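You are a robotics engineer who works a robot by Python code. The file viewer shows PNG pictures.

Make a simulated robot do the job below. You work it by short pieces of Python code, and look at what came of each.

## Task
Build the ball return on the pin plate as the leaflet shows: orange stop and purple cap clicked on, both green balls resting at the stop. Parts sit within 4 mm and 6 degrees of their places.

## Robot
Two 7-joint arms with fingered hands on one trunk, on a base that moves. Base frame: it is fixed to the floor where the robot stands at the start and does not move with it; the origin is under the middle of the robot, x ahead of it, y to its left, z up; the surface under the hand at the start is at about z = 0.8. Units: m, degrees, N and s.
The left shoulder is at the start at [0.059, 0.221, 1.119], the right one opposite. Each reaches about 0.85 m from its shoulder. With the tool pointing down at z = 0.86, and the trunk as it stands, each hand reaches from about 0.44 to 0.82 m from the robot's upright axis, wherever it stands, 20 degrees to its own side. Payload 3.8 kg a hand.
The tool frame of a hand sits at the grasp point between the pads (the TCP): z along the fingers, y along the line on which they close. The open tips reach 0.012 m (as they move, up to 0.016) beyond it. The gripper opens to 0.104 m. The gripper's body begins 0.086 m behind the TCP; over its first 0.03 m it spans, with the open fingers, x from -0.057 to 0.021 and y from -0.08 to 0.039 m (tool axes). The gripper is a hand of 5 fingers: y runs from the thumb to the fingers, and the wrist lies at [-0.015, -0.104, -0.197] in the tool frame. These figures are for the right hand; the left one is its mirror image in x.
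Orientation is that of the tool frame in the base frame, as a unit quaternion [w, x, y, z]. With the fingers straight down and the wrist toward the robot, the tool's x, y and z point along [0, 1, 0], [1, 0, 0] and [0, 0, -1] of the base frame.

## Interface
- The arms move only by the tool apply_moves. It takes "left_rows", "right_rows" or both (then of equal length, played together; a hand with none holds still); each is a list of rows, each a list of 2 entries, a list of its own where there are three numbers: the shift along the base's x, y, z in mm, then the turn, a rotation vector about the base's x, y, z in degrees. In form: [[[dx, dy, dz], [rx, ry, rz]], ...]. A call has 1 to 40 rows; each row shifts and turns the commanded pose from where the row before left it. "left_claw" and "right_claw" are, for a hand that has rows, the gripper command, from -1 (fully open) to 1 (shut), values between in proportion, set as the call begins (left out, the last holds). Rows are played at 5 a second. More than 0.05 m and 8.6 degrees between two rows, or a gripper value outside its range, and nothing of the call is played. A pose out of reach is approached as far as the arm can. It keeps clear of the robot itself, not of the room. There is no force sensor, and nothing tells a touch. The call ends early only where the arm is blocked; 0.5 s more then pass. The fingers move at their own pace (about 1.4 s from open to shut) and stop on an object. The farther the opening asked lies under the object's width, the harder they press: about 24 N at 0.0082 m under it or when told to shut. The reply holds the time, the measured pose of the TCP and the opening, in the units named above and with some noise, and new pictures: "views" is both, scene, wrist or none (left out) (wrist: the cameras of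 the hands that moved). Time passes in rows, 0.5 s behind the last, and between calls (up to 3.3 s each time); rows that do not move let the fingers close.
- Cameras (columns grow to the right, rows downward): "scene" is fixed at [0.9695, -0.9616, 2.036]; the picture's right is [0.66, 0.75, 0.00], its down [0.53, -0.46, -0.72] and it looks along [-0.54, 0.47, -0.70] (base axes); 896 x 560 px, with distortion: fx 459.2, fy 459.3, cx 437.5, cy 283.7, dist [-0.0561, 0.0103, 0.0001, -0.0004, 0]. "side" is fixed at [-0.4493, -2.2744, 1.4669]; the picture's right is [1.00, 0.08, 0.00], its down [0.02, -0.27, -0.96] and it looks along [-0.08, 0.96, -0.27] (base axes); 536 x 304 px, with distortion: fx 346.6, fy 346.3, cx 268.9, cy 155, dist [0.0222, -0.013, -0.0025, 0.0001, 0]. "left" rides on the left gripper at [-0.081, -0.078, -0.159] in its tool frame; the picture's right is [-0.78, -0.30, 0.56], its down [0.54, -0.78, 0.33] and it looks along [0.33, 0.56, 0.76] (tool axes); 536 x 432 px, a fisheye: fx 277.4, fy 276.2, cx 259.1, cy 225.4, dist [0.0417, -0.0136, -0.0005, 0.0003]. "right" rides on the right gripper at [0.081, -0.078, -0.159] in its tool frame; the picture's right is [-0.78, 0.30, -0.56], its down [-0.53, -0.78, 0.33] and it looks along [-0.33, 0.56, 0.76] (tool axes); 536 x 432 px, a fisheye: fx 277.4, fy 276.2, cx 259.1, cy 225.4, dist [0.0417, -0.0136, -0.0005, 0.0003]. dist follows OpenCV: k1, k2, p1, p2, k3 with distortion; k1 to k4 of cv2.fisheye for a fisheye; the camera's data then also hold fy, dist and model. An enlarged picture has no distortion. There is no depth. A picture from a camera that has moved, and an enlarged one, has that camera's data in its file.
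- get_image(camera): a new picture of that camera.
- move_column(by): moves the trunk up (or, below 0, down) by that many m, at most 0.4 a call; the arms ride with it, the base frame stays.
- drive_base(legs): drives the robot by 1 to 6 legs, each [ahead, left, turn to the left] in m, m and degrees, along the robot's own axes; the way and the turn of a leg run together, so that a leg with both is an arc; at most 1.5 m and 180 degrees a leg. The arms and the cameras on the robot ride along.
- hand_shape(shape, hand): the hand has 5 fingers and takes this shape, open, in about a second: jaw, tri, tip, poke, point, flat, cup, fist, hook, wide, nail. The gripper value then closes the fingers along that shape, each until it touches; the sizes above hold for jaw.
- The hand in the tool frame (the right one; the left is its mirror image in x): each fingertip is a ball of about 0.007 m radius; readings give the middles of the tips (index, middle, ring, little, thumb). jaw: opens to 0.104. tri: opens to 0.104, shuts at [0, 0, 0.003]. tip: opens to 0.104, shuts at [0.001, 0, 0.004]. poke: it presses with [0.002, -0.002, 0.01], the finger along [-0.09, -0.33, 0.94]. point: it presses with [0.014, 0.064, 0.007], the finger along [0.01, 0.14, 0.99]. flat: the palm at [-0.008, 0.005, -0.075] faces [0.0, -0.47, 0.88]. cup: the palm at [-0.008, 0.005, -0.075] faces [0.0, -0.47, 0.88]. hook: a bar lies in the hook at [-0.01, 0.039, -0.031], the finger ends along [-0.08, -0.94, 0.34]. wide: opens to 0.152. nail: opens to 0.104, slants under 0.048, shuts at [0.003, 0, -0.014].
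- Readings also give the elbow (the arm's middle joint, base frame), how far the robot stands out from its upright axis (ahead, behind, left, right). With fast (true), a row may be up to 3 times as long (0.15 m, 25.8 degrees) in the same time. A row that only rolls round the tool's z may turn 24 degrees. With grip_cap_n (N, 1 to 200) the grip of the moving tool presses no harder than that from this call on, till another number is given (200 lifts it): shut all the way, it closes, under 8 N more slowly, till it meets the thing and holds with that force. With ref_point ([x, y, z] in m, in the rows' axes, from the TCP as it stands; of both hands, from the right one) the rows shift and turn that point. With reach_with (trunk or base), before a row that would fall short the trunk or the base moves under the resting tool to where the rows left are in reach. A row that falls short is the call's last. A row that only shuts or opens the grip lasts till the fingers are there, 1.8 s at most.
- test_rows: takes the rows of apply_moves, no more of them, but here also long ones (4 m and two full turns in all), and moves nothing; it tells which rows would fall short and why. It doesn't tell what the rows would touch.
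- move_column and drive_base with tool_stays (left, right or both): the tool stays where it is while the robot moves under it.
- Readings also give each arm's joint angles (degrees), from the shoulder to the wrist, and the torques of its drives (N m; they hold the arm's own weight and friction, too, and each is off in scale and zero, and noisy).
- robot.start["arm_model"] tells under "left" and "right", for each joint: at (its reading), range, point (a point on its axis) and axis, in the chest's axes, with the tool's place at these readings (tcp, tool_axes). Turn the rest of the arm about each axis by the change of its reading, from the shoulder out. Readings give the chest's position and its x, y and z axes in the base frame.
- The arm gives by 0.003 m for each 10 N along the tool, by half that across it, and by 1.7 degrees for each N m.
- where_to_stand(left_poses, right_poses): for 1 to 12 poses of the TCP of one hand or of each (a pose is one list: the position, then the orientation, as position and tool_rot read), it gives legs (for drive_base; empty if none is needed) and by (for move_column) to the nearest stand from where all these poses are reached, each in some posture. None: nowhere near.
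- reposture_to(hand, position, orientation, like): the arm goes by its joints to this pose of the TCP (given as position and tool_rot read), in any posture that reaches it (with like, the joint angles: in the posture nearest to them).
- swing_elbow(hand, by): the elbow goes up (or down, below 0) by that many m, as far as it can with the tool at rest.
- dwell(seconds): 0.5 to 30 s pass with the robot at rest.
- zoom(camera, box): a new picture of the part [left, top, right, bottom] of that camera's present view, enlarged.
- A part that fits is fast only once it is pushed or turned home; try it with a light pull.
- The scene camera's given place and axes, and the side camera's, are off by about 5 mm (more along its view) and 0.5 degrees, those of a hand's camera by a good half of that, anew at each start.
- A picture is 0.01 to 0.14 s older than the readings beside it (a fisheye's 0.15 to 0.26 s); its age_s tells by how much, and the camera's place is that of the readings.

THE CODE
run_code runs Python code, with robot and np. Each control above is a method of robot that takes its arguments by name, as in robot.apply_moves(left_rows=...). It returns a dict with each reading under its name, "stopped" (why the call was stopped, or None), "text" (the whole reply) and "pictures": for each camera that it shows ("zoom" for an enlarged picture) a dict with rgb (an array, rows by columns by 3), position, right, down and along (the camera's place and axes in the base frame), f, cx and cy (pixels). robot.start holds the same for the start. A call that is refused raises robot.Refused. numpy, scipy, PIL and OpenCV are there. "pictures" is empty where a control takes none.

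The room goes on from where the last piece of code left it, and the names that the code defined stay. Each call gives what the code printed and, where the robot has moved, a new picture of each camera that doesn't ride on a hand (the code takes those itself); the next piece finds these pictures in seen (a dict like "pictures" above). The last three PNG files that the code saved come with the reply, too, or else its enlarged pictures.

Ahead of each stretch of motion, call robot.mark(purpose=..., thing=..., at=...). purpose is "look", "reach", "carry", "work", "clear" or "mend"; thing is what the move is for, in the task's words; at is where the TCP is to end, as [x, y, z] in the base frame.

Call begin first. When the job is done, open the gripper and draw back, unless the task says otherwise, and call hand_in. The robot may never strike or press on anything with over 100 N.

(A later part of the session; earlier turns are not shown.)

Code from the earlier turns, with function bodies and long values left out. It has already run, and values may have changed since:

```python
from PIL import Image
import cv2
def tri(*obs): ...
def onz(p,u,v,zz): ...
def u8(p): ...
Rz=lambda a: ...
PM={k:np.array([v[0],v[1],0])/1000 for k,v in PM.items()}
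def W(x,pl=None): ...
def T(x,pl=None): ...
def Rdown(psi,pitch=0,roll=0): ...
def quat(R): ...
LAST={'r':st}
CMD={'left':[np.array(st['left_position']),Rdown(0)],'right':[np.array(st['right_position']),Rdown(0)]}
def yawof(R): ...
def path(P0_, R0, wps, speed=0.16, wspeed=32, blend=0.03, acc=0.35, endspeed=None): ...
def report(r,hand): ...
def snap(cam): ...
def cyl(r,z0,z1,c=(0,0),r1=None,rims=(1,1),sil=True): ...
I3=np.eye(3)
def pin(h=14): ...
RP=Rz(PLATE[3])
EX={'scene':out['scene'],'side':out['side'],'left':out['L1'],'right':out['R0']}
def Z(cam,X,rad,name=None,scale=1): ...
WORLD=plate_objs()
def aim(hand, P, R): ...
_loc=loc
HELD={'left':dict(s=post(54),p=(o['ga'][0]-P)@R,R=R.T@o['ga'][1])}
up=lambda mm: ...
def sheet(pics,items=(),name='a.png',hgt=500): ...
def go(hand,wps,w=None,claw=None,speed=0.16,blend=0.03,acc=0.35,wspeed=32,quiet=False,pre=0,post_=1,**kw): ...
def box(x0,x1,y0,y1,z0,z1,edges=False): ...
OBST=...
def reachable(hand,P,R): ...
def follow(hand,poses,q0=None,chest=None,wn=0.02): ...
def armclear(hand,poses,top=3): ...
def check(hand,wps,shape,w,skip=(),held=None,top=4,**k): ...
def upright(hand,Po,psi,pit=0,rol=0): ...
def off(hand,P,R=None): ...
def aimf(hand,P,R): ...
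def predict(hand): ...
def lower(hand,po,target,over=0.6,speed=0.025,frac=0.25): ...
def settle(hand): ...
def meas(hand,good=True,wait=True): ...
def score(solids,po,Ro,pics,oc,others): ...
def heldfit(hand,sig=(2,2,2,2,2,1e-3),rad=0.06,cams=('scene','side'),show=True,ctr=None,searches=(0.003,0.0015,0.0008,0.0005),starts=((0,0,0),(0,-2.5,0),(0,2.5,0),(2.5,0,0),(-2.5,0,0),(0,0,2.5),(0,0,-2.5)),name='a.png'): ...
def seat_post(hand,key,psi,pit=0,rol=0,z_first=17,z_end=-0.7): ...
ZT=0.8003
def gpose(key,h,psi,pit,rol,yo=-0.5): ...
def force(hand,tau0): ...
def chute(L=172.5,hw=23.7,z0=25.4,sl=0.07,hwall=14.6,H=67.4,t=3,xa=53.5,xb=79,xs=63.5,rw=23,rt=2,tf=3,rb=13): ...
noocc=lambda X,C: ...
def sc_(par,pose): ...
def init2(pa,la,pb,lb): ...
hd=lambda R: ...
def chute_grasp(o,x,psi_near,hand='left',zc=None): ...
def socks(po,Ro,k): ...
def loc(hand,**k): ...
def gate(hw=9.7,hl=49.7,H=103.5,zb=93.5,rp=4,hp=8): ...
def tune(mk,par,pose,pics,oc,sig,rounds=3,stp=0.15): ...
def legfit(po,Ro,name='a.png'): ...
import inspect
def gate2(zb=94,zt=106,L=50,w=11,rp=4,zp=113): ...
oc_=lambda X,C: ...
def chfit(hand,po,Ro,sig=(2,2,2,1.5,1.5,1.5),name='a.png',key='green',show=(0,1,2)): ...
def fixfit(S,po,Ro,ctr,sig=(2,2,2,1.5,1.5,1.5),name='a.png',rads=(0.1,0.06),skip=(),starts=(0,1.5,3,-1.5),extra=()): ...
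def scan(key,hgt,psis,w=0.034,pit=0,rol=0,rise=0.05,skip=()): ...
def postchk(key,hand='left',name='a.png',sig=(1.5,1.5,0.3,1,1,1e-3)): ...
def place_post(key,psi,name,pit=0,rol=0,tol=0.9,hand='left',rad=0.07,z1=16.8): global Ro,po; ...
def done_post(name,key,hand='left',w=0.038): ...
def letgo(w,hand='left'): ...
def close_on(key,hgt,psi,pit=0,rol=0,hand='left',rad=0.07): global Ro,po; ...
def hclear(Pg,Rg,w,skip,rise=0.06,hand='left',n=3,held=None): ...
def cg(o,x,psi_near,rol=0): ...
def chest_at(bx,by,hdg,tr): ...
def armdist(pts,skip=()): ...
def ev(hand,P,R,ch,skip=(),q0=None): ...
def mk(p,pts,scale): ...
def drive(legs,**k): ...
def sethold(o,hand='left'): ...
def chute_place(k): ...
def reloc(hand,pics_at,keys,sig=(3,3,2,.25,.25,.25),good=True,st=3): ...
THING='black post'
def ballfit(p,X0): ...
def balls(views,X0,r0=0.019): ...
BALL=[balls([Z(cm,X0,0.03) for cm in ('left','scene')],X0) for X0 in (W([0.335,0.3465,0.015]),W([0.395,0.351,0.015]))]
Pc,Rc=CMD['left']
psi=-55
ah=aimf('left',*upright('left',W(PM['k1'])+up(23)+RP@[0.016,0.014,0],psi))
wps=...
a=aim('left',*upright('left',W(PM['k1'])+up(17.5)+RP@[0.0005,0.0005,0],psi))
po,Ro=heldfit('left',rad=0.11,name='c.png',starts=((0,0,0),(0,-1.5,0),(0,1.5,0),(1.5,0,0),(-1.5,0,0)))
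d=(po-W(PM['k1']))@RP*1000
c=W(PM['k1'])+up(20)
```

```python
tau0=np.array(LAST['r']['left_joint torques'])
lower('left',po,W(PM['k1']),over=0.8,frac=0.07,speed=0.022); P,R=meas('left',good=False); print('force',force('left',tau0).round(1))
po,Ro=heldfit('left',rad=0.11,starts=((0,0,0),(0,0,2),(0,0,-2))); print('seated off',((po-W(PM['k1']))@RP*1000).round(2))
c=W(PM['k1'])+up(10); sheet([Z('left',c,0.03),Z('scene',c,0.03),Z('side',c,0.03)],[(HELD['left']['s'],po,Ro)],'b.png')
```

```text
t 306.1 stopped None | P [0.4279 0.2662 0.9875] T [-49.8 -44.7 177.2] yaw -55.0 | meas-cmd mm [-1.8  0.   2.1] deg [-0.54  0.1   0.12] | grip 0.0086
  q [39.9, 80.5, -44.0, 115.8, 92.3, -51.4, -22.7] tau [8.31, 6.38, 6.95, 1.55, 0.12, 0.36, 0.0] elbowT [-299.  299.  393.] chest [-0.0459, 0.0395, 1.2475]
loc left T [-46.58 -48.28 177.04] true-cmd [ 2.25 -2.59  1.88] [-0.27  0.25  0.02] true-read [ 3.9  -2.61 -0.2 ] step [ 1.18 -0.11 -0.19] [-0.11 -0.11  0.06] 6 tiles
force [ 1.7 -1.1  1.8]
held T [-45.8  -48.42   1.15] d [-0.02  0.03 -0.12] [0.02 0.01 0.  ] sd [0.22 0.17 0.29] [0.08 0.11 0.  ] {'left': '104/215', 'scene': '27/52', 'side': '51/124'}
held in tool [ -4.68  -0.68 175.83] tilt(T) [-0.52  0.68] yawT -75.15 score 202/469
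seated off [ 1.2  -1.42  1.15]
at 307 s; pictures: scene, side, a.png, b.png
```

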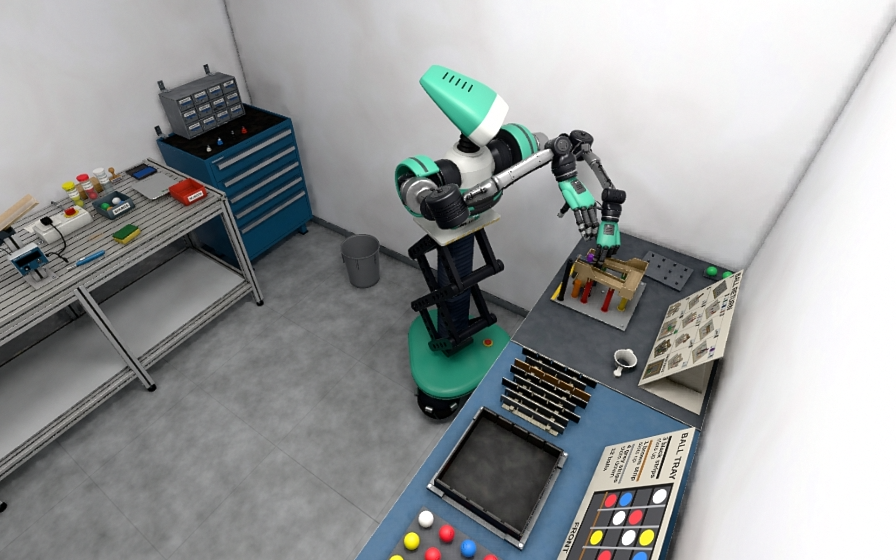

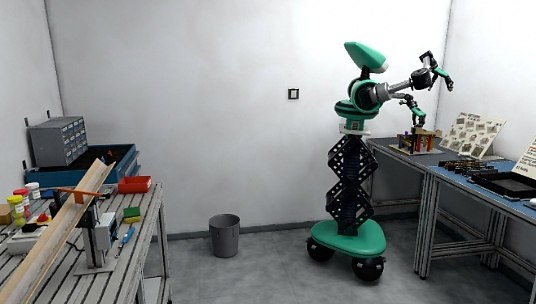

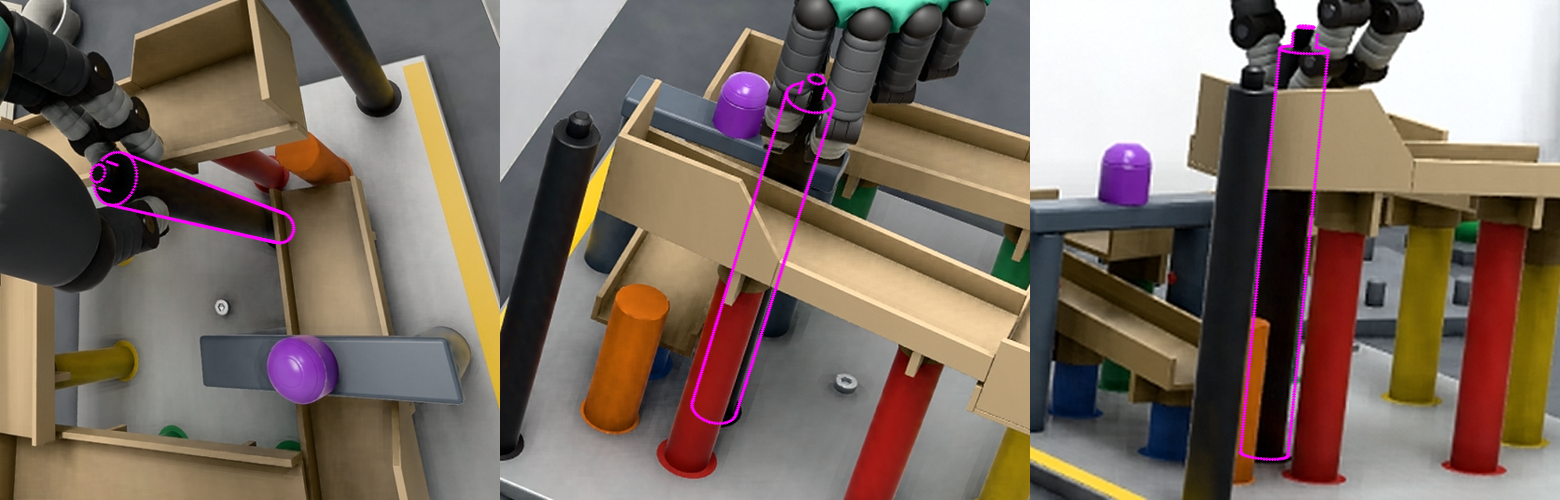

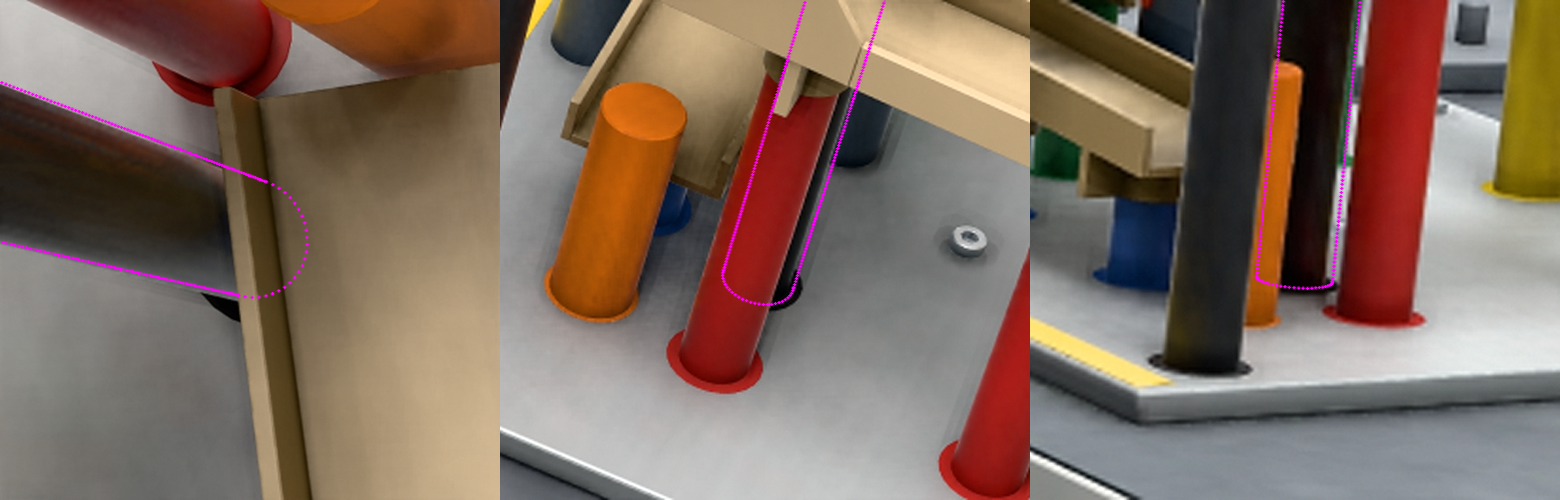

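```python
WORLD['K1']=dict(s=HELD['left']['s'],p=W(PM['k1'])+up(0.3),R=I3); WORLD.pop('pin_k1')
cf=np.array([0.70,0.09,0.82]); snap('right'); EX['right']=np.zeros(6)
Pr,Rr=_loc('right',searches=(0.006,0.003,0.0015,0.0008,0.0005)); print(Pr,LAST['r']['right_position'])
pf=[Z('scene',cf,0.05),Z('side',cf,0.05),Z('right',cf,0.08),Z('left',cf,0.08)]
for i,p in enumerate(pf): print(p['rgb'].shape)
Image.fromarray(u8(pf[0])).save('a.png'); Image.fromarray(cv2.resize(u8(pf[2]),None,fx=1.6,fy=1.6)).save('b.png'); Image.fromarray(cv2.resize(u8(pf[1]),None,fx=2,fy=2)).save('c.png'); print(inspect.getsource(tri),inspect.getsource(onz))
```

```text
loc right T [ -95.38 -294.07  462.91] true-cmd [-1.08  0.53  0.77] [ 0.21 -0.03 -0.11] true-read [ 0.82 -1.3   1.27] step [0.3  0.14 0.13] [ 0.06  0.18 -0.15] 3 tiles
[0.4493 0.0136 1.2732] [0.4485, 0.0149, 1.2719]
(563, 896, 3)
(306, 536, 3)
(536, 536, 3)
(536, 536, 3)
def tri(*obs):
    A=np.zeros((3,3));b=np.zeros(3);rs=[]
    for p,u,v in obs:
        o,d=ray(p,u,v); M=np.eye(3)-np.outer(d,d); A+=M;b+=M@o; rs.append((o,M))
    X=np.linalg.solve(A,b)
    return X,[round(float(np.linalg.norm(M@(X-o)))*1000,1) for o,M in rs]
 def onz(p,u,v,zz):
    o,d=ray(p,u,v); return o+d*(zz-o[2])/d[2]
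at 307 s; pictures: a.png, b.png, c.png
```

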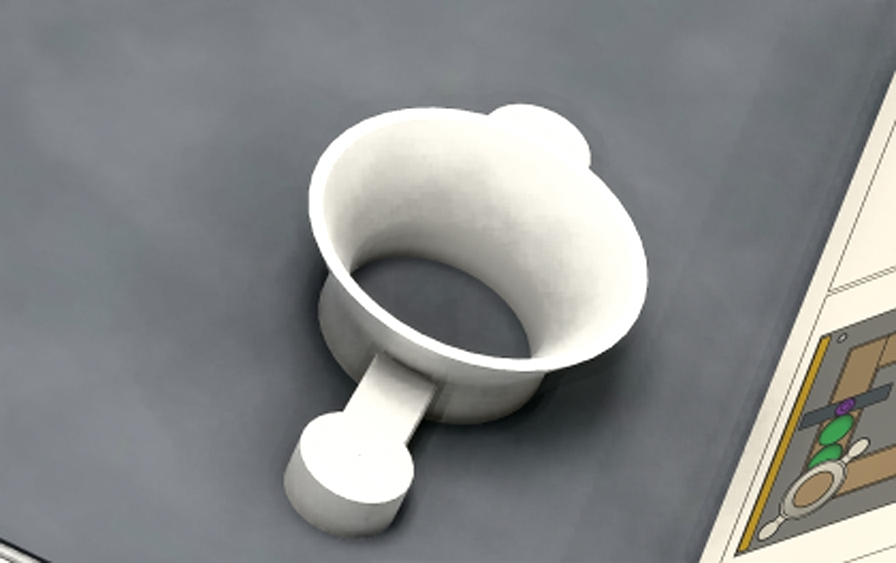

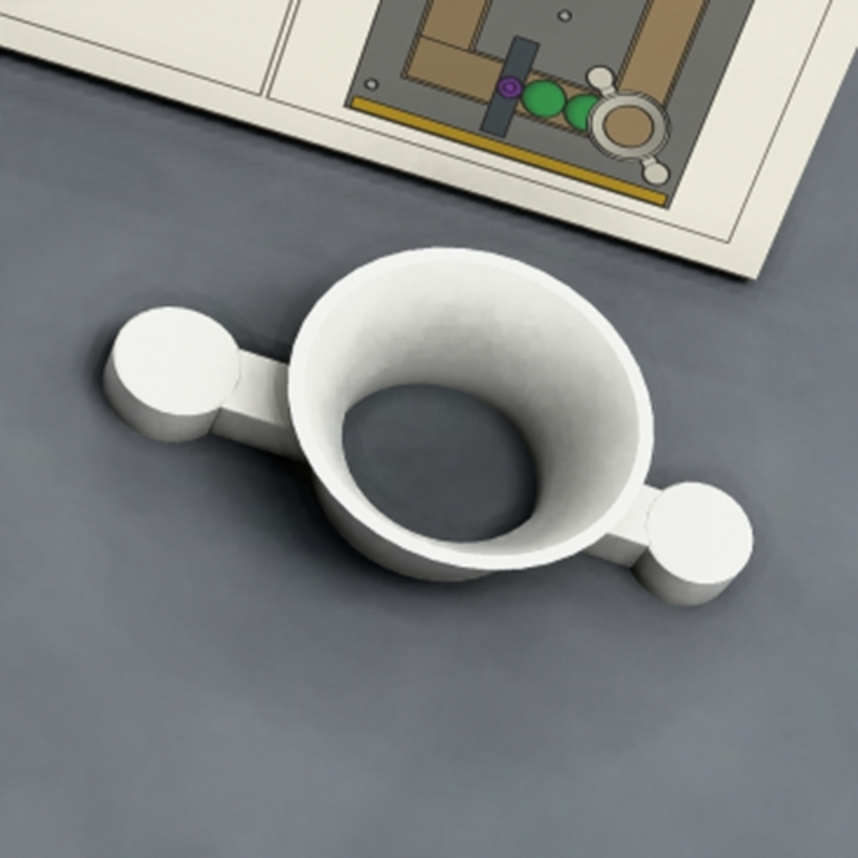

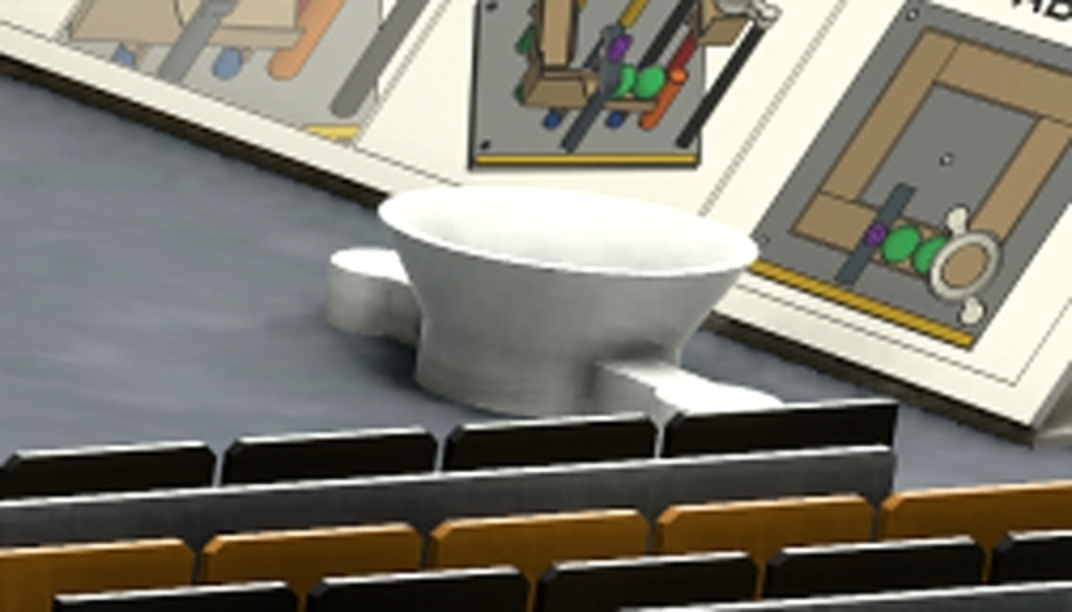

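```python
b1=tri((pf[0],357,457),(pf[2],437.5,332.5)); b2=tri((pf[2],175/1.6,360/1.6),(pf[1],187.5,131)); rc=tri((pf[0],478,238),(pf[2],471/1.6,408/1.6),(pf[1],284,114.5))
for x in (b1,b2,rc): print((T(x[0])*1000).round(1),x[1])
print(np.linalg.norm(b1[0]-b2[0]))
def ring(r,z): return cyl(r,z-0.05,z,rims=(0,1),sil=False)
def funnel(R=34,H=36,rn=26,hn=14,rb=10,hb=14,d=53.7,aw=6.5,ri=31.3):
    S=[cyl(rn,0,hn,rims=(1,0)),cyl(rn,hn,H,r1=R,rims=(0,1),sil=False),cyl(rb,0,hb,c=(d,0),rims=(1,1)),cyl(rb,0,hb,c=(-d,0),rims=(1,1)),box(rn,d-rb+2,-aw,aw,2,hb-0.1),box(-d+rb-2,-rn,-aw,aw,2,hb-0.1),cyl(ri,H,H+0.05,rims=(0,1),sil=False)]
    return S
ax=b2[0]-b1[0]; pf0=np.r_[(b1[0]+b2[0])[:2]/2,ZT]; Rf0=Rz(np.arctan2(ax[1],ax[0]))
noc=lambda X,C:np.zeros(len(X),bool)
fpar,fpose=tune(funnel,dict(R=34,H=round((rc[0][2]-ZT)*1000),rn=26,rb=10,hb=round((b1[0][2]-ZT)*1000),d=53.7,ri=31.3),(pf0,Rf0),[pf[0],pf[2],pf[1]],noc,(2,2,0.1,0.05,0.05,2),rounds=4,stp=0.25)
FN=funnel(**fpar); sheet([pf[0],pf[2],pf[1]],[(FN,*fpose)],'a.png'); print(hd(fpose[1]))
```

```text
[ 164.5 -340.     3.9] [0.5, 0.5]
[ 170.3 -231.6    4.4] [0.8, 0.8]
[ 168.5 -286.    25.9] [0.4, 1.2, 1.0]
0.10855699715604097
o T [ 166.37 -285.24  -10.  ] d [-1.14  0.31 -0.04] [ 0.    0.   -0.66] sd [0.07 0.11 0.07] [0.05 0.05 0.11] {'scene0': '97/189', 'right1': '71/197', 'side2': '66/271'}
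{'R': 34.0, 'H': 35.5, 'rn': 26.5, 'rb': 10.0, 'hb': 13.5, 'd': 53.45, 'ri': 31.8}
o T [ 166.45 -285.01   -9.99] d [0.02 0.24 0.01] [ 0.01  0.01 -0.14] sd [0.06 0.1  0.06] [0.05 0.05 0.11] {'scene0': '104/174', 'right1': '81/189', 'side2': '89/265'}
{'R': 34.0, 'H': 35.5, 'rn': 26.5, 'rb': 10.0, 'hb': 13.25, 'd': 53.45, 'ri': 32.05}
o T [ 166.46 -284.96   -9.96] d [-0.    0.05  0.03] [0.01 0.01 0.01] sd [0.05 0.1  0.06] [0.05 0.05 0.1 ] {'scene0': '109/170', 'right1': '86/190', 'side2': '87/268'}
{'R': 34.0, 'H': 35.5, 'rn': 26.5, 'rb': 10.0, 'hb': 13.25, 'd': 53.45, 'ri': 32.05}
o T [ 166.47 -284.93   -9.93] d [0.   0.04 0.02] [ 0.01  0.01 -0.01] sd [0.05 0.1  0.06] [0.05 0.05 0.1 ] {'scene0': '109/169', 'right1': '89/191', 'side2': '89/267'}
{'R': 34.0, 'H': 35.5, 'rn': 26.5, 'rb': 10.0, 'hb': 13.25, 'd': 53.45, 'ri': 32.3}
101.3012780905887
at 307 s; pictures: a.png
```

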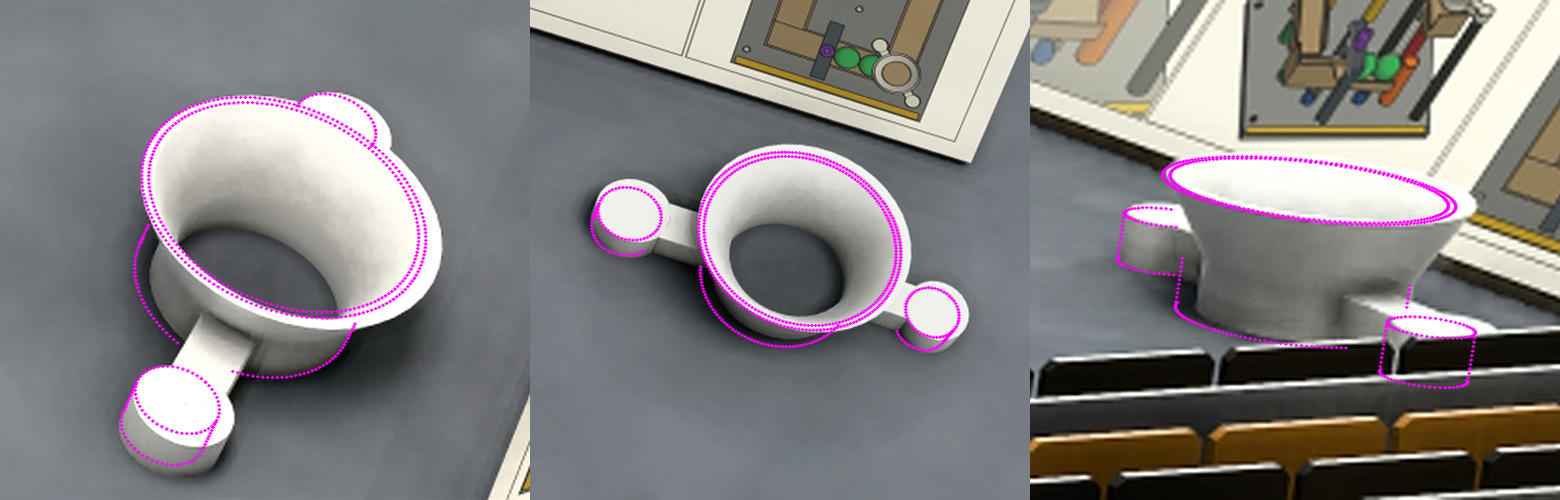

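```python
pf0=W([0.1682,-0.2858,-0.010])
fpar,fpose=tune(funnel,dict(R=36,H=35.5,rn=25.3,rb=12,hb=14,d=53.7,ri=33.3),(pf0,Rf0),[pf[0],pf[2],pf[1]],noc,(2,2,0.1,0.05,0.05,2),rounds=4,stp=0.15)
FN=funnel(**fpar); sheet([pf[0],pf[2],pf[1]],[(FN,*fpose)],'a.png'); print(hd(fpose[1]))
```

```text
o T [ 168.45 -285.62   -9.93] d [0.2  0.24 0.07] [-0.01  0.   -0.8 ] sd [0.05 0.09 0.06] [0.05 0.05 0.08] {'scene0': '180/286', 'right1': '103/373', 'side2': '81/355'}
{'R': 36.0, 'H': 36.1, 'rn': 24.4, 'rb': 12.0, 'hb': 13.1, 'd': 53.7, 'ri': 33.0}
o T [ 168.49 -285.86   -9.89] d [ 0.1  -0.22  0.04] [-0.    0.02 -0.05] sd [0.04 0.06 0.06] [0.04 0.05 0.07] {'scene0': '328/367', 'right1': '81/405', 'side2': '96/376'}
{'R': 36.0, 'H': 36.1, 'rn': 24.4, 'rb': 12.0, 'hb': 13.4, 'd': 53.55, 'ri': 32.85}
o T [ 168.48 -285.95   -9.84] d [ 0.02 -0.09  0.04] [ 0.02  0.02 -0.01] sd [0.04 0.06 0.05] [0.04 0.04 0.07] {'scene0': '359/368', 'right1': '87/401', 'side2': '112/388'}
{'R': 36.0, 'H': 36.1, 'rn': 24.4, 'rb': 12.0, 'hb': 13.55, 'd': 53.55, 'ri': 32.85}
o T [ 168.48 -285.99   -9.8 ] d [ 0.01 -0.04  0.04] [0.01 0.01 0.01] sd [0.04 0.06 0.05] [0.04 0.04 0.07] {'scene0': '357/367', 'right1': '86/396', 'side2': '129/392'}
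{'R': 36.0, 'H': 36.1, 'rn': 24.4, 'rb': 12.0, 'hb': 13.55, 'd': 53.55, 'ri': 32.7}
101.25596025868983
at 307 s; pictures: a.png
```

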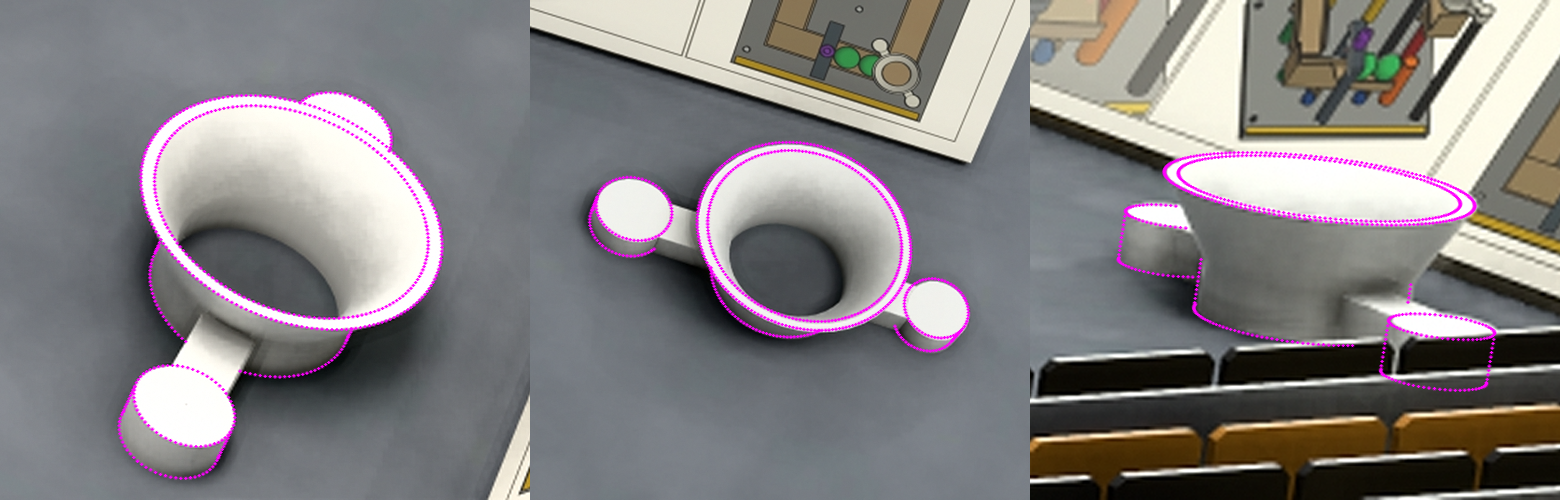

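```python
WORLD['FUN']=dict(s=FN,p=fpose[0].copy(),R=fpose[1].copy())
Pf_=W([-0.085,-0.085,0.1875]); Rf_=RP@Rz(np.radians(45))
def fgrasp(psi,zc=34,rol=0):
    R_=Rdown(psi,0,rol); return WORLD['FUN']['p']+up(zc)-R_@np.array([0,-0.002,0.003]),R_
def fplace(G,flip=0):
    hp=(WORLD['FUN']['p']-G[0])@G[1]; hR=G[1].T@WORLD['FUN']['R']; R_=Rf_@Rz(np.pi*flip)@hR.T; return Pf_-R_@hp,R_
qr=LAST['r']['right_joint angles']
def rel(st,X): return (Rz(-np.radians(st[2]))@(X-[st[0],st[1],0]))
for st in [(0.10,0.15,0,0.04),(0.08,0.16,-5,0.0),(0.08,0.14,-10,0.02),(0.10,0.13,-10,0.06)]:
    ch=chest_at(*st); print(st,'axis T',(T(np.array([st[0],st[1],0.8]))*1000).round()[:2])
    for psi in (11,60,80,101,120):
        G=fgrasp(psi); Pl=fplace(G); 
        print('   R',psi,ev('right',*G,ch,skip=('FUN',),q0=[50,50,-60,80,-80,70,-60]),'| place %.0f'%yawof(Pl[1]),ev('right',*Pl,ch,skip=('FUN',),q0=[50,70,-60,110,-90,70,-60]),'cam',rel(st,Pl[0]+Pl[1]@[0.081,-0.078,-0.159]).round(2))
    for b in BALL: print('   L ball',[ev('left',b+up(3),Rdown(psi,pit),ch) for psi,pit in ((25,-20),(30,-35))])
    print('   L drop',[(psi,pit,ev('left',Pf_+up(35),Rdown(psi,pit),ch,q0=[40,80,-45,115,95,-50,-25])) for psi,pit in ((-50,0),(-75,-20),(-75,-35),(-90,-35))])
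```

```text
(0.1, 0.15, 0, 0.04) axis T [-397.  -71.]
   R 11 ok q4 86 q6 53 m33 (129, 'CR') | place -30 ok q4 117 q6 92 m22 (184, 'CR') cam [0.28 0.18 1.19]
   R 60 ERR148 q4 70 q6 50 m1 (171, 'leaflet') | place 19 ok q4 133 q6 85 m10 (178, 'K2') cam [0.21 0.12 1.19]
   R 80 ok q4 59 q6 62 m47 (148, 'leaflet') | place 39 ok q4 135 q6 80 m8 (175, 'K2') cam [0.19 0.08 1.19]
   R 101 ok q4 37 q6 77 m35 (115, 'leaflet') | place 60 ok q4 133 q6 72 m10 (174, 'K2') cam [0.2  0.04 1.19]
   R 120 ERR29 q4 19 q6 91 m17 (101, 'leaflet') | place 79 ok q4 129 q6 68 m10 (177, 'K2') cam [0.21 0.01 1.19]
   L ball ["ok q4 70 q6 -27 m68 (-2, 'wall')", "ok q4 75 q6 -26 m68 (2, 'wall')"]
   L ball ["ok q4 46 q6 -25 m44 (51, 'wall')", "ok q4 55 q6 -18 m53 (49, 'rpin_a')"]
   L drop [(-50, 0, "ERR68 q4 143 q6 -80 m1 (37, 'wall')"), (-75, -20, "ERR62 q4 143 q6 -42 m1 (-34, 'wall')"), (-75, -35, "ERR77 q4 143 q6 -23 m1 (-52, 'wall')"), (-90, -35, "ok q4 138 q6 -44 m5 (-32, 'wall')")]
(0.08, 0.16, -5, 0.0) axis T [-413.  -56.]
   R 11 ok q4 82 q6 54 m41 (129, 'CR') | place -30 ok q4 113 q6 94 m20 (184, 'CR') cam [0.28 0.19 1.19]
   R 60 ERR167 q4 62 q6 57 m1 (161, 'table') | place 19 ok q4 128 q6 85 m15 (178, 'K2') cam [0.22 0.13 1.19]
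   R 80 ok q4 49 q6 68 m37 (148, 'leaflet') | place 39 ok q4 129 q6 80 m14 (175, 'K2') cam [0.21 0.09 1.19]
   R 101 ERR3 q4 12 q6 85 m10 (117, 'leaflet') | place 60 ok q4 127 q6 74 m16 (174, 'K2') cam [0.21 0.05 1.19]
   R 120 ERR266 q4 3 q6 105 m1 (92, 'K2') | place 79 ok q4 122 q6 74 m5 (177, 'K2') cam [0.23 0.02 1.19]
   L ball ["ok q4 78 q6 -27 m65 (-24, 'wall')", "ok q4 84 q6 -32 m59 (-27, 'wall')"]
   L ball ["ok q4 57 q6 -29 m55 (25, 'wall')", "ok q4 66 q6 -24 m64 (16, 'wall')"]
   L drop [(-50, 0, "ERR50 q4 143 q6 -83 m1 (48, 'wall')"), (-75, -20, "ERR70 q4 143 q6 -41 m1 (-37, 'wall')"), (-75, -35, "ERR110 q4 143 q6 -27 m1 (-56, 'wall')"), (-90, -35, "ok q4 141 q6 -39 m2 (-39, 'wall')")]
(0.08, 0.14, -10, 0.02) axis T [-419.  -75.]
   R 11 ok q4 70 q6 50 m34 (129, 'CR') | place -30 ok q4 107 q6 93 m15 (184, 'CR') cam [0.26 0.24 1.19]
   R 60 ok q4 51 q6 58 m28 (164, 'table') | place 19 ok q4 122 q6 82 m21 (178, 'K2') cam [0.2  0.17 1.19]
   R 80 ok q4 24 q6 69 m18 (148, 'leaflet') | place 39 ok q4 124 q6 76 m19 (175, 'K2') cam [0.19 0.13 1.19]
   R 101 ERR169 q4 14 q6 87 m9 (147, 'CR') | place 60 ok q4 121 q6 69 m22 (174, 'K2') cam [0.2  0.09 1.19]
   R 120 ERR236 q4 14 q6 103 m11 (168, 'CR') | place 79 ok q4 116 q6 69 m2 (177, 'K2') cam [0.22 0.06 1.19]
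   L ball ["ok q4 74 q6 -17 m59 (7, 'wall')", "ok q4 79 q6 -30 m45 (5, 'wall')"]
   L ball ["ok q4 51 q6 -22 m49 (51, 'wall')", "ok q4 60 q6 -19 m58 (42, 'wall')"]
   L drop [(-50, 0, "ERR111 q4 143 q6 -73 m1 (23, 'wall')"), (-75, -20, "ERR110 q4 143 q6 -37 m1 (-26, 'wall')"), (-75, -35, "ERR123 q4 143 q6 -36 m1 (-33, 'wall')"), (-90, -35, "ok q4 142 q6 -44 m1 (-23, 'wall')")]
(0.1, 0.13, -10, 0.06) axis T [-402.  -90.]
   R 11 ok q4 69 q6 47 m32 (129, 'CR') | place -30 ok q4 108 q6 91 m11 (184, 'CR') cam [0.24 0.24 1.19]
   R 60 ok q4 49 q6 55 m29 (176, 'leaflet') | place 19 ok q4 124 q6 81 m19 (178, 'K2') cam [0.18 0.17 1.19]
   R 80 ok q4 22 q6 66 m16 (148, 'leaflet') | place 39 ok q4 126 q6 75 m17 (175, 'K2') cam [0.17 0.14 1.19]
   R 101 ERR233 q4 9 q6 84 m1 (133, 'CR') | place 60 ok q4 123 q6 66 m20 (174, 'K2') cam [0.18 0.1  1.19]
   R 120 ERR240 q4 14 q6 99 m12 (186, 'CR') | place 79 ok q4 119 q6 62 m4 (177, 'K2') cam [0.2  0.07 1.19]
   L ball ["ok q4 69 q6 -14 m65 (21, 'wall')", "ok q4 73 q6 -26 m53 (20, 'wall')"]
   L ball ["ok q4 45 q6 -16 m43 (51, 'wall')", "ok q4 53 q6 -14 m51 (49, 'rpin_a')"]
   L drop [(-50, 0, "ERR197 q4 143 q6 -53 m1 (-2, 'wall')"), (-75, -20, "ERR142 q4 143 q6 -33 m1 (-20, 'wall')"), (-75, -35, "ERR123 q4 143 q6 -35 m1 (-24, 'wall')"), (-90, -35, "ok q4 142 q6 -43 m1 (-16, 'wall')")]
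at 307 s; pictures: none, as the robot has not moved
```

```python
def p7(P_,R_): return list(map(float,P_))+list(map(float,quat(R_)))
for st in [(0.10,0.06,-5,0.02),(0.09,0.07,-5,0.0),(0.07,0.08,-5,-0.03),(0.09,0.09,0,0.02)]:
    ch=chest_at(*st); print(st,'axis T',(T(np.array([st[0],st[1],0.8]))*1000).round()[:2])
    for psi,fl in ((-30,1),(-10,1),(11,1),(11,0),(50,0),(80,0),(101,0)):
        G=fgrasp(psi); Pl=fplace(G,fl)
        print('   R',psi,ev('right',*G,ch,skip=('FUN',),q0=[50,50,-60,80,-80,70,-60]),'| place %.0f'%yawof(Pl[1]),ev('right',*Pl,ch,skip=('FUN',),q0=[50,70,-60,110,-90,70,-60]),'cam',rel(st,Pl[0]+Pl[1]@[0.081,-0.078,-0.159]).round(2),'wrist',rel(st,Pl[0]+Pl[1]@[-0.015,-0.104,-0.197]).round(2))
    for b in BALL: print('   L ball',[ev('left',b+up(3),Rdown(psi,pit),ch) for psi,pit in ((30,-20),(35,-35))])
    print('   L drop',[(ev('left',W(X),Rdown(psi,pit),ch)) for X,psi,pit in (((0.085,-0.01,0.135),15,0),((0.085,0.0,0.135),15,-15),((0.03,0.085,0.105),15,0),((-0.085,-0.085,0.225),-85,-10))])
G=fgrasp(11); Pl=fplace(G,0)
r=robot.where_to_stand(left_poses=[p7(BALL[1]+up(3),Rdown(35,-35)),p7(W([0.085,-0.01,0.135]),Rdown(15))],right_poses=[p7(*G),p7(*Pl)]); print(r['text'][:400])
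r=robot.where_to_stand(right_poses=[p7(*G),p7(*Pl)]); print(r['text'][:400])
```

```text
(0.1, 0.06, -5, 0.02) axis T [-420. -158.]
   R -30 ok q4 60 q6 78 m17 (67, 'CY') | place 109 ok q4 101 q6 64 m12 (184, 'CR') cam [0.25 0.08 1.19] wrist [0.34 0.1  1.23]
   R -10 ok q4 69 q6 67 m25 (92, 'CY') | place 129 ok q4 91 q6 72 m25 (184, 'CR') cam [0.28 0.07 1.19] wrist [0.37 0.12 1.23]
   R 11 ok q4 74 q6 55 m32 (129, 'CR') | place 150 ok q4 80 q6 83 m18 (184, 'CR') cam [0.32 0.08 1.19] wrist [0.39 0.15 1.23]
   R 11 ok q4 74 q6 55 m32 (129, 'CR') | place -30 ok q4 94 q6 95 m3 (184, 'CR') cam [0.25 0.29 1.19] wrist [0.19 0.21 1.23]
   R 50 ERR38 q4 66 q6 40 m1 (180, 'table') | place 9 ok q4 110 q6 85 m17 (180, 'K2') cam [0.2  0.24 1.19] wrist [0.19 0.15 1.23]
   R 80 ok q4 45 q6 63 m26 (148, 'leaflet') | place 39 ok q4 116 q6 77 m26 (175, 'K2') cam [0.18 0.19 1.19] wrist [0.23 0.1  1.23]
   R 101 ERR68 q4 8 q6 79 m5 (134, 'leaflet') | place 60 ok q4 115 q6 70 m28 (174, 'K2') cam [0.18 0.15 1.19] wrist [0.26 0.09 1.23]
   L ball ["ok q4 56 q6 -20 m54 (69, 'wall')", "ok q4 65 q6 -20 m63 (51, 'rpin_d')"]
   L ball ["ERR7 q4 8 q6 -22 m6 (69, 'wall')", "ok q4 38 q6 -9 m36 (50, 'rpin_a')"]
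   L drop ["ok q4 138 q6 -74 m5 (63, 'wall')", "ERR64 q4 143 q6 -62 m1 (62, 'wall')", "ERR60 q4 143 q6 -40 m1 (69, 'wall')", "ok q4 142 q6 -59 m1 (44, 'wall')"]
(0.09, 0.07, -5, 0.0) axis T [-427. -145.]
   R -30 ok q4 62 q6 79 m19 (67, 'CY') | place 109 ok q4 100 q6 63 m14 (184, 'CR') cam [0.26 0.07 1.19] wrist [0.36 0.09 1.23]
   R -10 ok q4 71 q6 68 m27 (92, 'CY') | place 129 ok q4 91 q6 73 m26 (184, 'CR') cam [0.29 0.06 1.19] wrist [0.38 0.11 1.23]
   R 11 ok q4 75 q6 57 m33 (129, 'CR') | place 150 ok q4 80 q6 84 m19 (184, 'CR') cam [0.34 0.07 1.19] wrist [0.4  0.15 1.23]
   R 11 ok q4 75 q6 57 m33 (129, 'CR') | place -30 ok q4 95 q6 96 m6 (184, 'CR') cam [0.27 0.28 1.19] wrist [0.2  0.2  1.23]
   R 50 ERR43 q4 67 q6 43 m1 (180, 'table') | place 9 ok q4 110 q6 86 m19 (180, 'K2') cam [0.21 0.24 1.19] wrist [0.2  0.14 1.23]
   R 80 ok q4 46 q6 65 m27 (148, 'leaflet') | place 39 ok q4 116 q6 78 m27 (175, 'K2') cam [0.19 0.18 1.19] wrist [0.24 0.09 1.23]
   R 101 ERR64 q4 16 q6 79 m14 (115, 'leaflet') | place 60 ok q4 115 q6 72 m28 (174, 'K2') cam [0.19 0.14 1.19] wrist [0.27 0.08 1.23]
   L ball ["ok q4 61 q6 -23 m59 (69, 'wall')", "ok q4 69 q6 -23 m67 (51, 'rpin_d')"]
   L ball ["ok q4 27 q6 -25 m25 (62, 'CB')", "ok q4 45 q6 -14 m43 (50, 'rpin_a')"]
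   L drop ["ok q4 138 q6 -82 m5 (58, 'wall')", "ERR61 q4 143 q6 -66 m1 (50, 'wall')", "ERR67 q4 143 q6 -45 m1 (54, 'wall')", "ok q4 140 q6 -60 m3 (38, 'wall')"]
(0.07, 0.08, -5, -0.03) axis T [-444. -130.]
   R -30 ok q4 61 q6 80 m20 (67, 'CY') | place 109 ok q4 97 q6 64 m18 (184, 'CR') cam [0.28 0.06 1.19] wrist [0.38 0.08 1.23]
   R -10 ok q4 70 q6 69 m28 (92, 'CY') | place 129 ok q4 87 q6 76 m27 (184, 'CR') cam [0.32 0.06 1.19] wrist [0.4  0.1  1.23]
   R 11 ok q4 74 q6 58 m34 (129, 'CR') | place 150 ok q4 77 q6 87 m20 (184, 'CR') cam [0.36 0.06 1.19] wrist [0.42 0.14 1.23]
   R 11 ok q4 74 q6 58 m34 (129, 'CR') | place -30 ok q4 93 q6 98 m9 (184, 'CR') cam [0.29 0.27 1.19] wrist [0.22 0.2  1.23]
   R 50 ERR57 q4 65 q6 48 m1 (178, 'table') | place 9 ok q4 109 q6 87 m22 (180, 'K2') cam [0.23 0.23 1.19] wrist [0.23 0.13 1.23]
   R 80 ok q4 42 q6 68 m26 (148, 'leaflet') | place 39 ok q4 114 q6 79 m29 (175, 'K2') cam [0.21 0.17 1.19] wrist [0.26 0.09 1.23]
   R 101 ERR50 q4 18 q6 81 m16 (120, 'leaflet') | place 60 ok q4 113 q6 74 m30 (174, 'K2') cam [0.22 0.13 1.19] wrist [0.29 0.07 1.23]
   L ball ["ok q4 63 q6 -28 m61 (64, 'wall')", "ok q4 72 q6 -25 m68 (51, 'rpin_d')"]
   L ball ["ok q4 32 q6 -30 m30 (55, 'CB')", "ok q4 49 q6 -18 m47 (50, 'rpin_a')"]
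   L drop ["ok q4 134 q6 -90 m9 (62, 'wall')", "ERR31 q4 143 q6 -74 m1 (38, 'wall')", "ERR47 q4 143 q6 -51 m1 (38, 'wall')", "ok q4 136 q6 -65 m7 (35, 'wall')"]
(0.09, 0.09, 0, 0.02) axis T [-422. -126.]
   R -30 ok q4 70 q6 78 m29 (67, 'CY') | place 109 ok q4 108 q6 63 m12 (184, 'CR') cam [0.26 0.03 1.19] wrist [0.36 0.04 1.23]
   R -10 ok q4 78 q6 68 m36 (92, 'CY') | place 129 ok q4 99 q6 72 m36 (184, 'CR') cam [0.3  0.02 1.19] wrist [0.39 0.06 1.23]
   R 11 ok q4 81 q6 56 m36 (129, 'CR') | place 150 ok q4 89 q6 82 m30 (184, 'CR') cam [0.34 0.02 1.19] wrist [0.41 0.09 1.23]
   R 11 ok q4 81 q6 56 m36 (129, 'CR') | place -30 ok q4 103 q6 95 m13 (184, 'CR') cam [0.29 0.24 1.19] wrist [0.22 0.17 1.23]
   R 50 ERR37 q4 73 q6 40 m1 (180, 'table') | place 9 ok q4 118 q6 86 m25 (180, 'K2') cam [0.23 0.2  1.19] wrist [0.22 0.1  1.23]
   R 80 ok q4 54 q6 62 m38 (148, 'leaflet') | place 39 ok q4 123 q6 79 m20 (175, 'K2') cam [0.2  0.14 1.19] wrist [0.24 0.05 1.23]
   R 101 ok q4 29 q6 77 m25 (115, 'leaflet') | place 60 ok q4 123 q6 72 m20 (174, 'K2') cam [0.21 0.1  1.19] wrist [0.28 0.03 1.23]
   L ball ["ok q4 58 q6 -27 m56 (66, 'wall')", "ok q4 66 q6 -24 m64 (51, 'rpin_d')"]
   L ball ["ok q4 12 q6 -21 m10 (65, 'wall')", "ok q4 39 q6 -14 m37 (50, 'rpin_a')"]
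   L drop ["ok q4 133 q6 -90 m10 (58, 'wall')", "ERR1 q4 143 q6 -83 m1 (36, 'wall')", "ERR33 q4 143 q6 -52 m1 (16, 'wall')", "ok q4 138 q6 -73 m5 (43, 'wall')"]
legs: [[0.075, 0.15, 0.0]]
by: -0.2
legs: [[0.15, 0.075, 0.0]]
by: -0.1
at 307 s; pictures: scene, side
```

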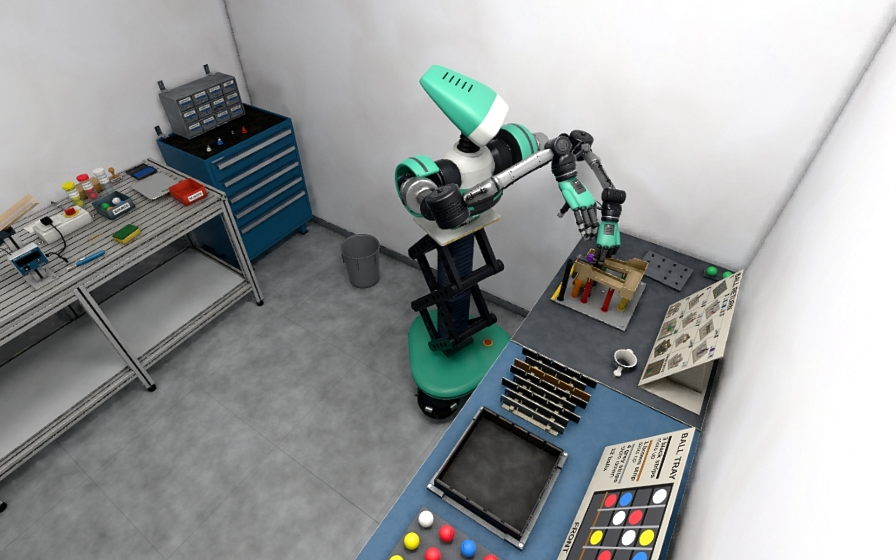

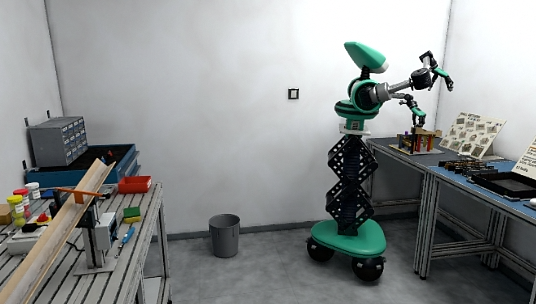

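```python
Pc,Rc=CMD['left']
wps=[(Pc+up(70),Rc),(W([0.06,0.12,0.29]),Rdown(-15,-10)),(W([0.175,0.275,0.29]),Rdown(30,-25))]
ok=check('left',wps,'tri',0.040,blend=0.04,top=5)
ch=chest_at(0.07,0.075,-5,-0.03); 
q=follow('left',path(*CMD['left'],wps))[-1][0]
print(ev('left',W([0.28,0.29,0.14]),Rdown(30,-25),ch,q0=q))
for b in BALL: print([ev('left',b+up(3),Rdown(psi,pit),ch,q0=q) for psi,pit in ((30,-20),(35,-35))])
print([ev('left',W([-0.085,-0.085,0.228]),Rdown(psi,pit),ch,q0=[40,80,-45,115,95,-50,-25]) for psi,pit in ((-75,0),(-85,-10),(-90,0))])
G=fgrasp(11); Pl=fplace(G,0); print(ev('right',*G,ch,skip=('FUN',),q0=[50,50,-60,80,-80,70,-60]),ev('right',*Pl,ch,skip=('FUN',),q0=[50,70,-60,110,-90,70,-60]))
print(OBST['wall']['s'][0].V*1000,T(OBST['wall']['p']))
```

```text
clear: hand-K1 9.1 @0.00 [9, 27, 4]; hand-CR 13.4 @0.00 [-9, 27, 3]; hand-R2 40.8 @0.00 [-9, 27, 3]; hand-CAP 48.5 @0.00 [0, -27, 2]; hand-GATE 58.4 @0.00 [0, -27, 2]
arm: [(31, 'wall'), (148, 'CR'), (148, 'K1')] end q [ 41.  90. -39.  87.  43. -41.  55.] elbowT [-322.  317.  433.] max err 0.0000 min margin 27
19 rows: every row is in reach
ok q4 95 q6 -33 m42 (38, 'wall')
["ok q4 61 q6 -26 m59 (68, 'wall')", "ok q4 71 q6 -24 m66 (51, 'rpin_d')"]
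["ok q4 28 q6 -28 m26 (53, 'CB')", "ok q4 47 q6 -17 m45 (50, 'rpin_a')"]
["ok q4 138 q6 -80 m5 (62, 'wall')", "ok q4 136 q6 -66 m7 (39, 'wall')", "ok q4 133 q6 -85 m10 (79, 'wall')"]
ok q4 73 q6 58 m33 (129, 'CR') ok q4 92 q6 98 m8 (184, 'CR')
[[-1500.   445.  -800.]
 [  900.   445.  -800.]
 [  900.   445.  1200.]
 [-1500.   445.  1200.]
 [-1500.   600.  -800.]
 [  900.   600.  -800.]
 [  900.   600.  1200.]
 [-1500.   600.  1200.]] [0. 0. 0.]
at 307 s; pictures: scene, side
```

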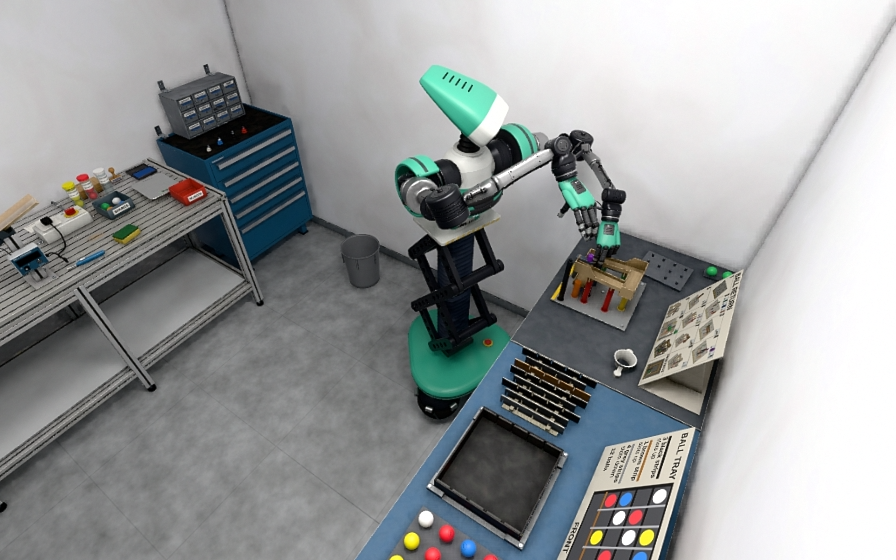

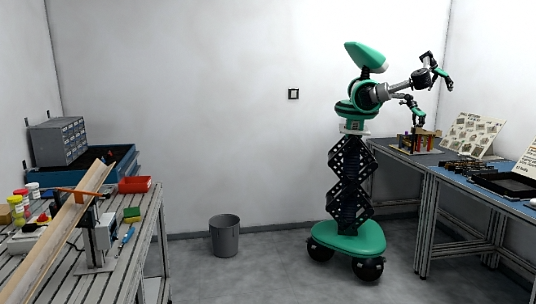

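```python
wps=[(Pc+up(70),Rc),(W([0.065,0.11,0.29]),Rdown(-15,-10)),(W([0.185,0.265,0.29]),Rdown(30,-25))]
letgo(0.040); robot.mark(purpose='clear',thing='black post',at=wps[-1][0].tolist())
r=go('left',wps,blend=0.04,speed=0.17,post_=0)
THING='funnel'; robot.mark(purpose='reach',thing=THING,at=fgrasp(11)[0].tolist())
if T(r['left_elbow'])[1]<0.335:
    d=Rz(np.radians(5.1))@np.array([0.101,0.039,0]); r=drive([[float(d[0]),float(d[1]),0]])
    r=robot.move_column(by=-0.15); LAST['r']=r
    for h_ in CMD: CMD[h_][0]=CMD[h_][0]-[0,0,0.15]
    report(r,'left'); report(r,'right'); print(r['chest axes'])
```

```text
t 312.5 stopped None | P [0.5717 0.6274 1.101 ] T [183.8 266.1 290.7] yaw 29.8 | meas-cmd mm [-1.4  0.7  0.7] deg [-0.14 -0.22 -0.33] | grip 0.0412
  q [42.2, 86.9, -37.5, 86.3, 42.7, -43.0, 53.0] tau [9.2, 10.67, 8.61, 1.03, -0.59, 0.61, -0.01] elbowT [-313.  310.  419.] chest [-0.044, 0.0392, 1.2421]
base [-0.0297  0.0374 -5.3   ] -> [ 0.0698  0.0777 -5.2   ] None
t 314.1 stopped None | P [0.6713 0.6637 1.1021] T [289.4 275.  291.8] yaw 29.7 | meas-cmd mm [-0.3 -4.3  1.8] deg [ 0.27 -0.46 -0.43] | grip 0.0412
  q [42.2, 86.9, -37.6, 86.4, 42.6, -43.0, 53.0] tau [8.49, 10.97, 8.42, 0.78, -0.64, 0.73, 0.04] elbowT [-206.  323.  416.] chest [0.0544, 0.0764, 1.2432]
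t 316.6 stopped None | P [0.6723 0.664  0.9539] T [290.5 275.  143.6] yaw 29.7 | meas-cmd mm [ 0.7 -4.   3.6] deg [ 0.27 -0.46 -0.43] | grip 0.0412
  q [39.9, 104.2, -36.9, 96.2, 46.1, -35.1, 66.5] tau [6.89, 11.67, 8.45, -1.58, -0.65, 0.47, -0.03] elbowT [-203.  319.  327.] chest [0.1033, 0.0732, 1.0888]
t 316.6 stopped None | P [0.5475 0.0539 1.1233] T [   9.9 -281.   313. ] yaw -5.1 | meas-cmd mm [-2.4 -0.3  0.9] deg [ 0.06 -0.57 -0.21] | grip 0.1037
  q [125.4, 20.6, -72.6, 99.8, -101.9, 103.8, -104.3] tau [13.35, -0.09, 8.93, -4.12, -0.87, -0.27, -0.02] elbowT [-239. -529.  385.] chest [0.1033, 0.0732, 1.0888]
[[0.9715, -0.0867, -0.2205], [0.0889, 0.996, 0.0], [0.2196, -0.0196, 0.9754]]
at 317 s; pictures: scene, side
```

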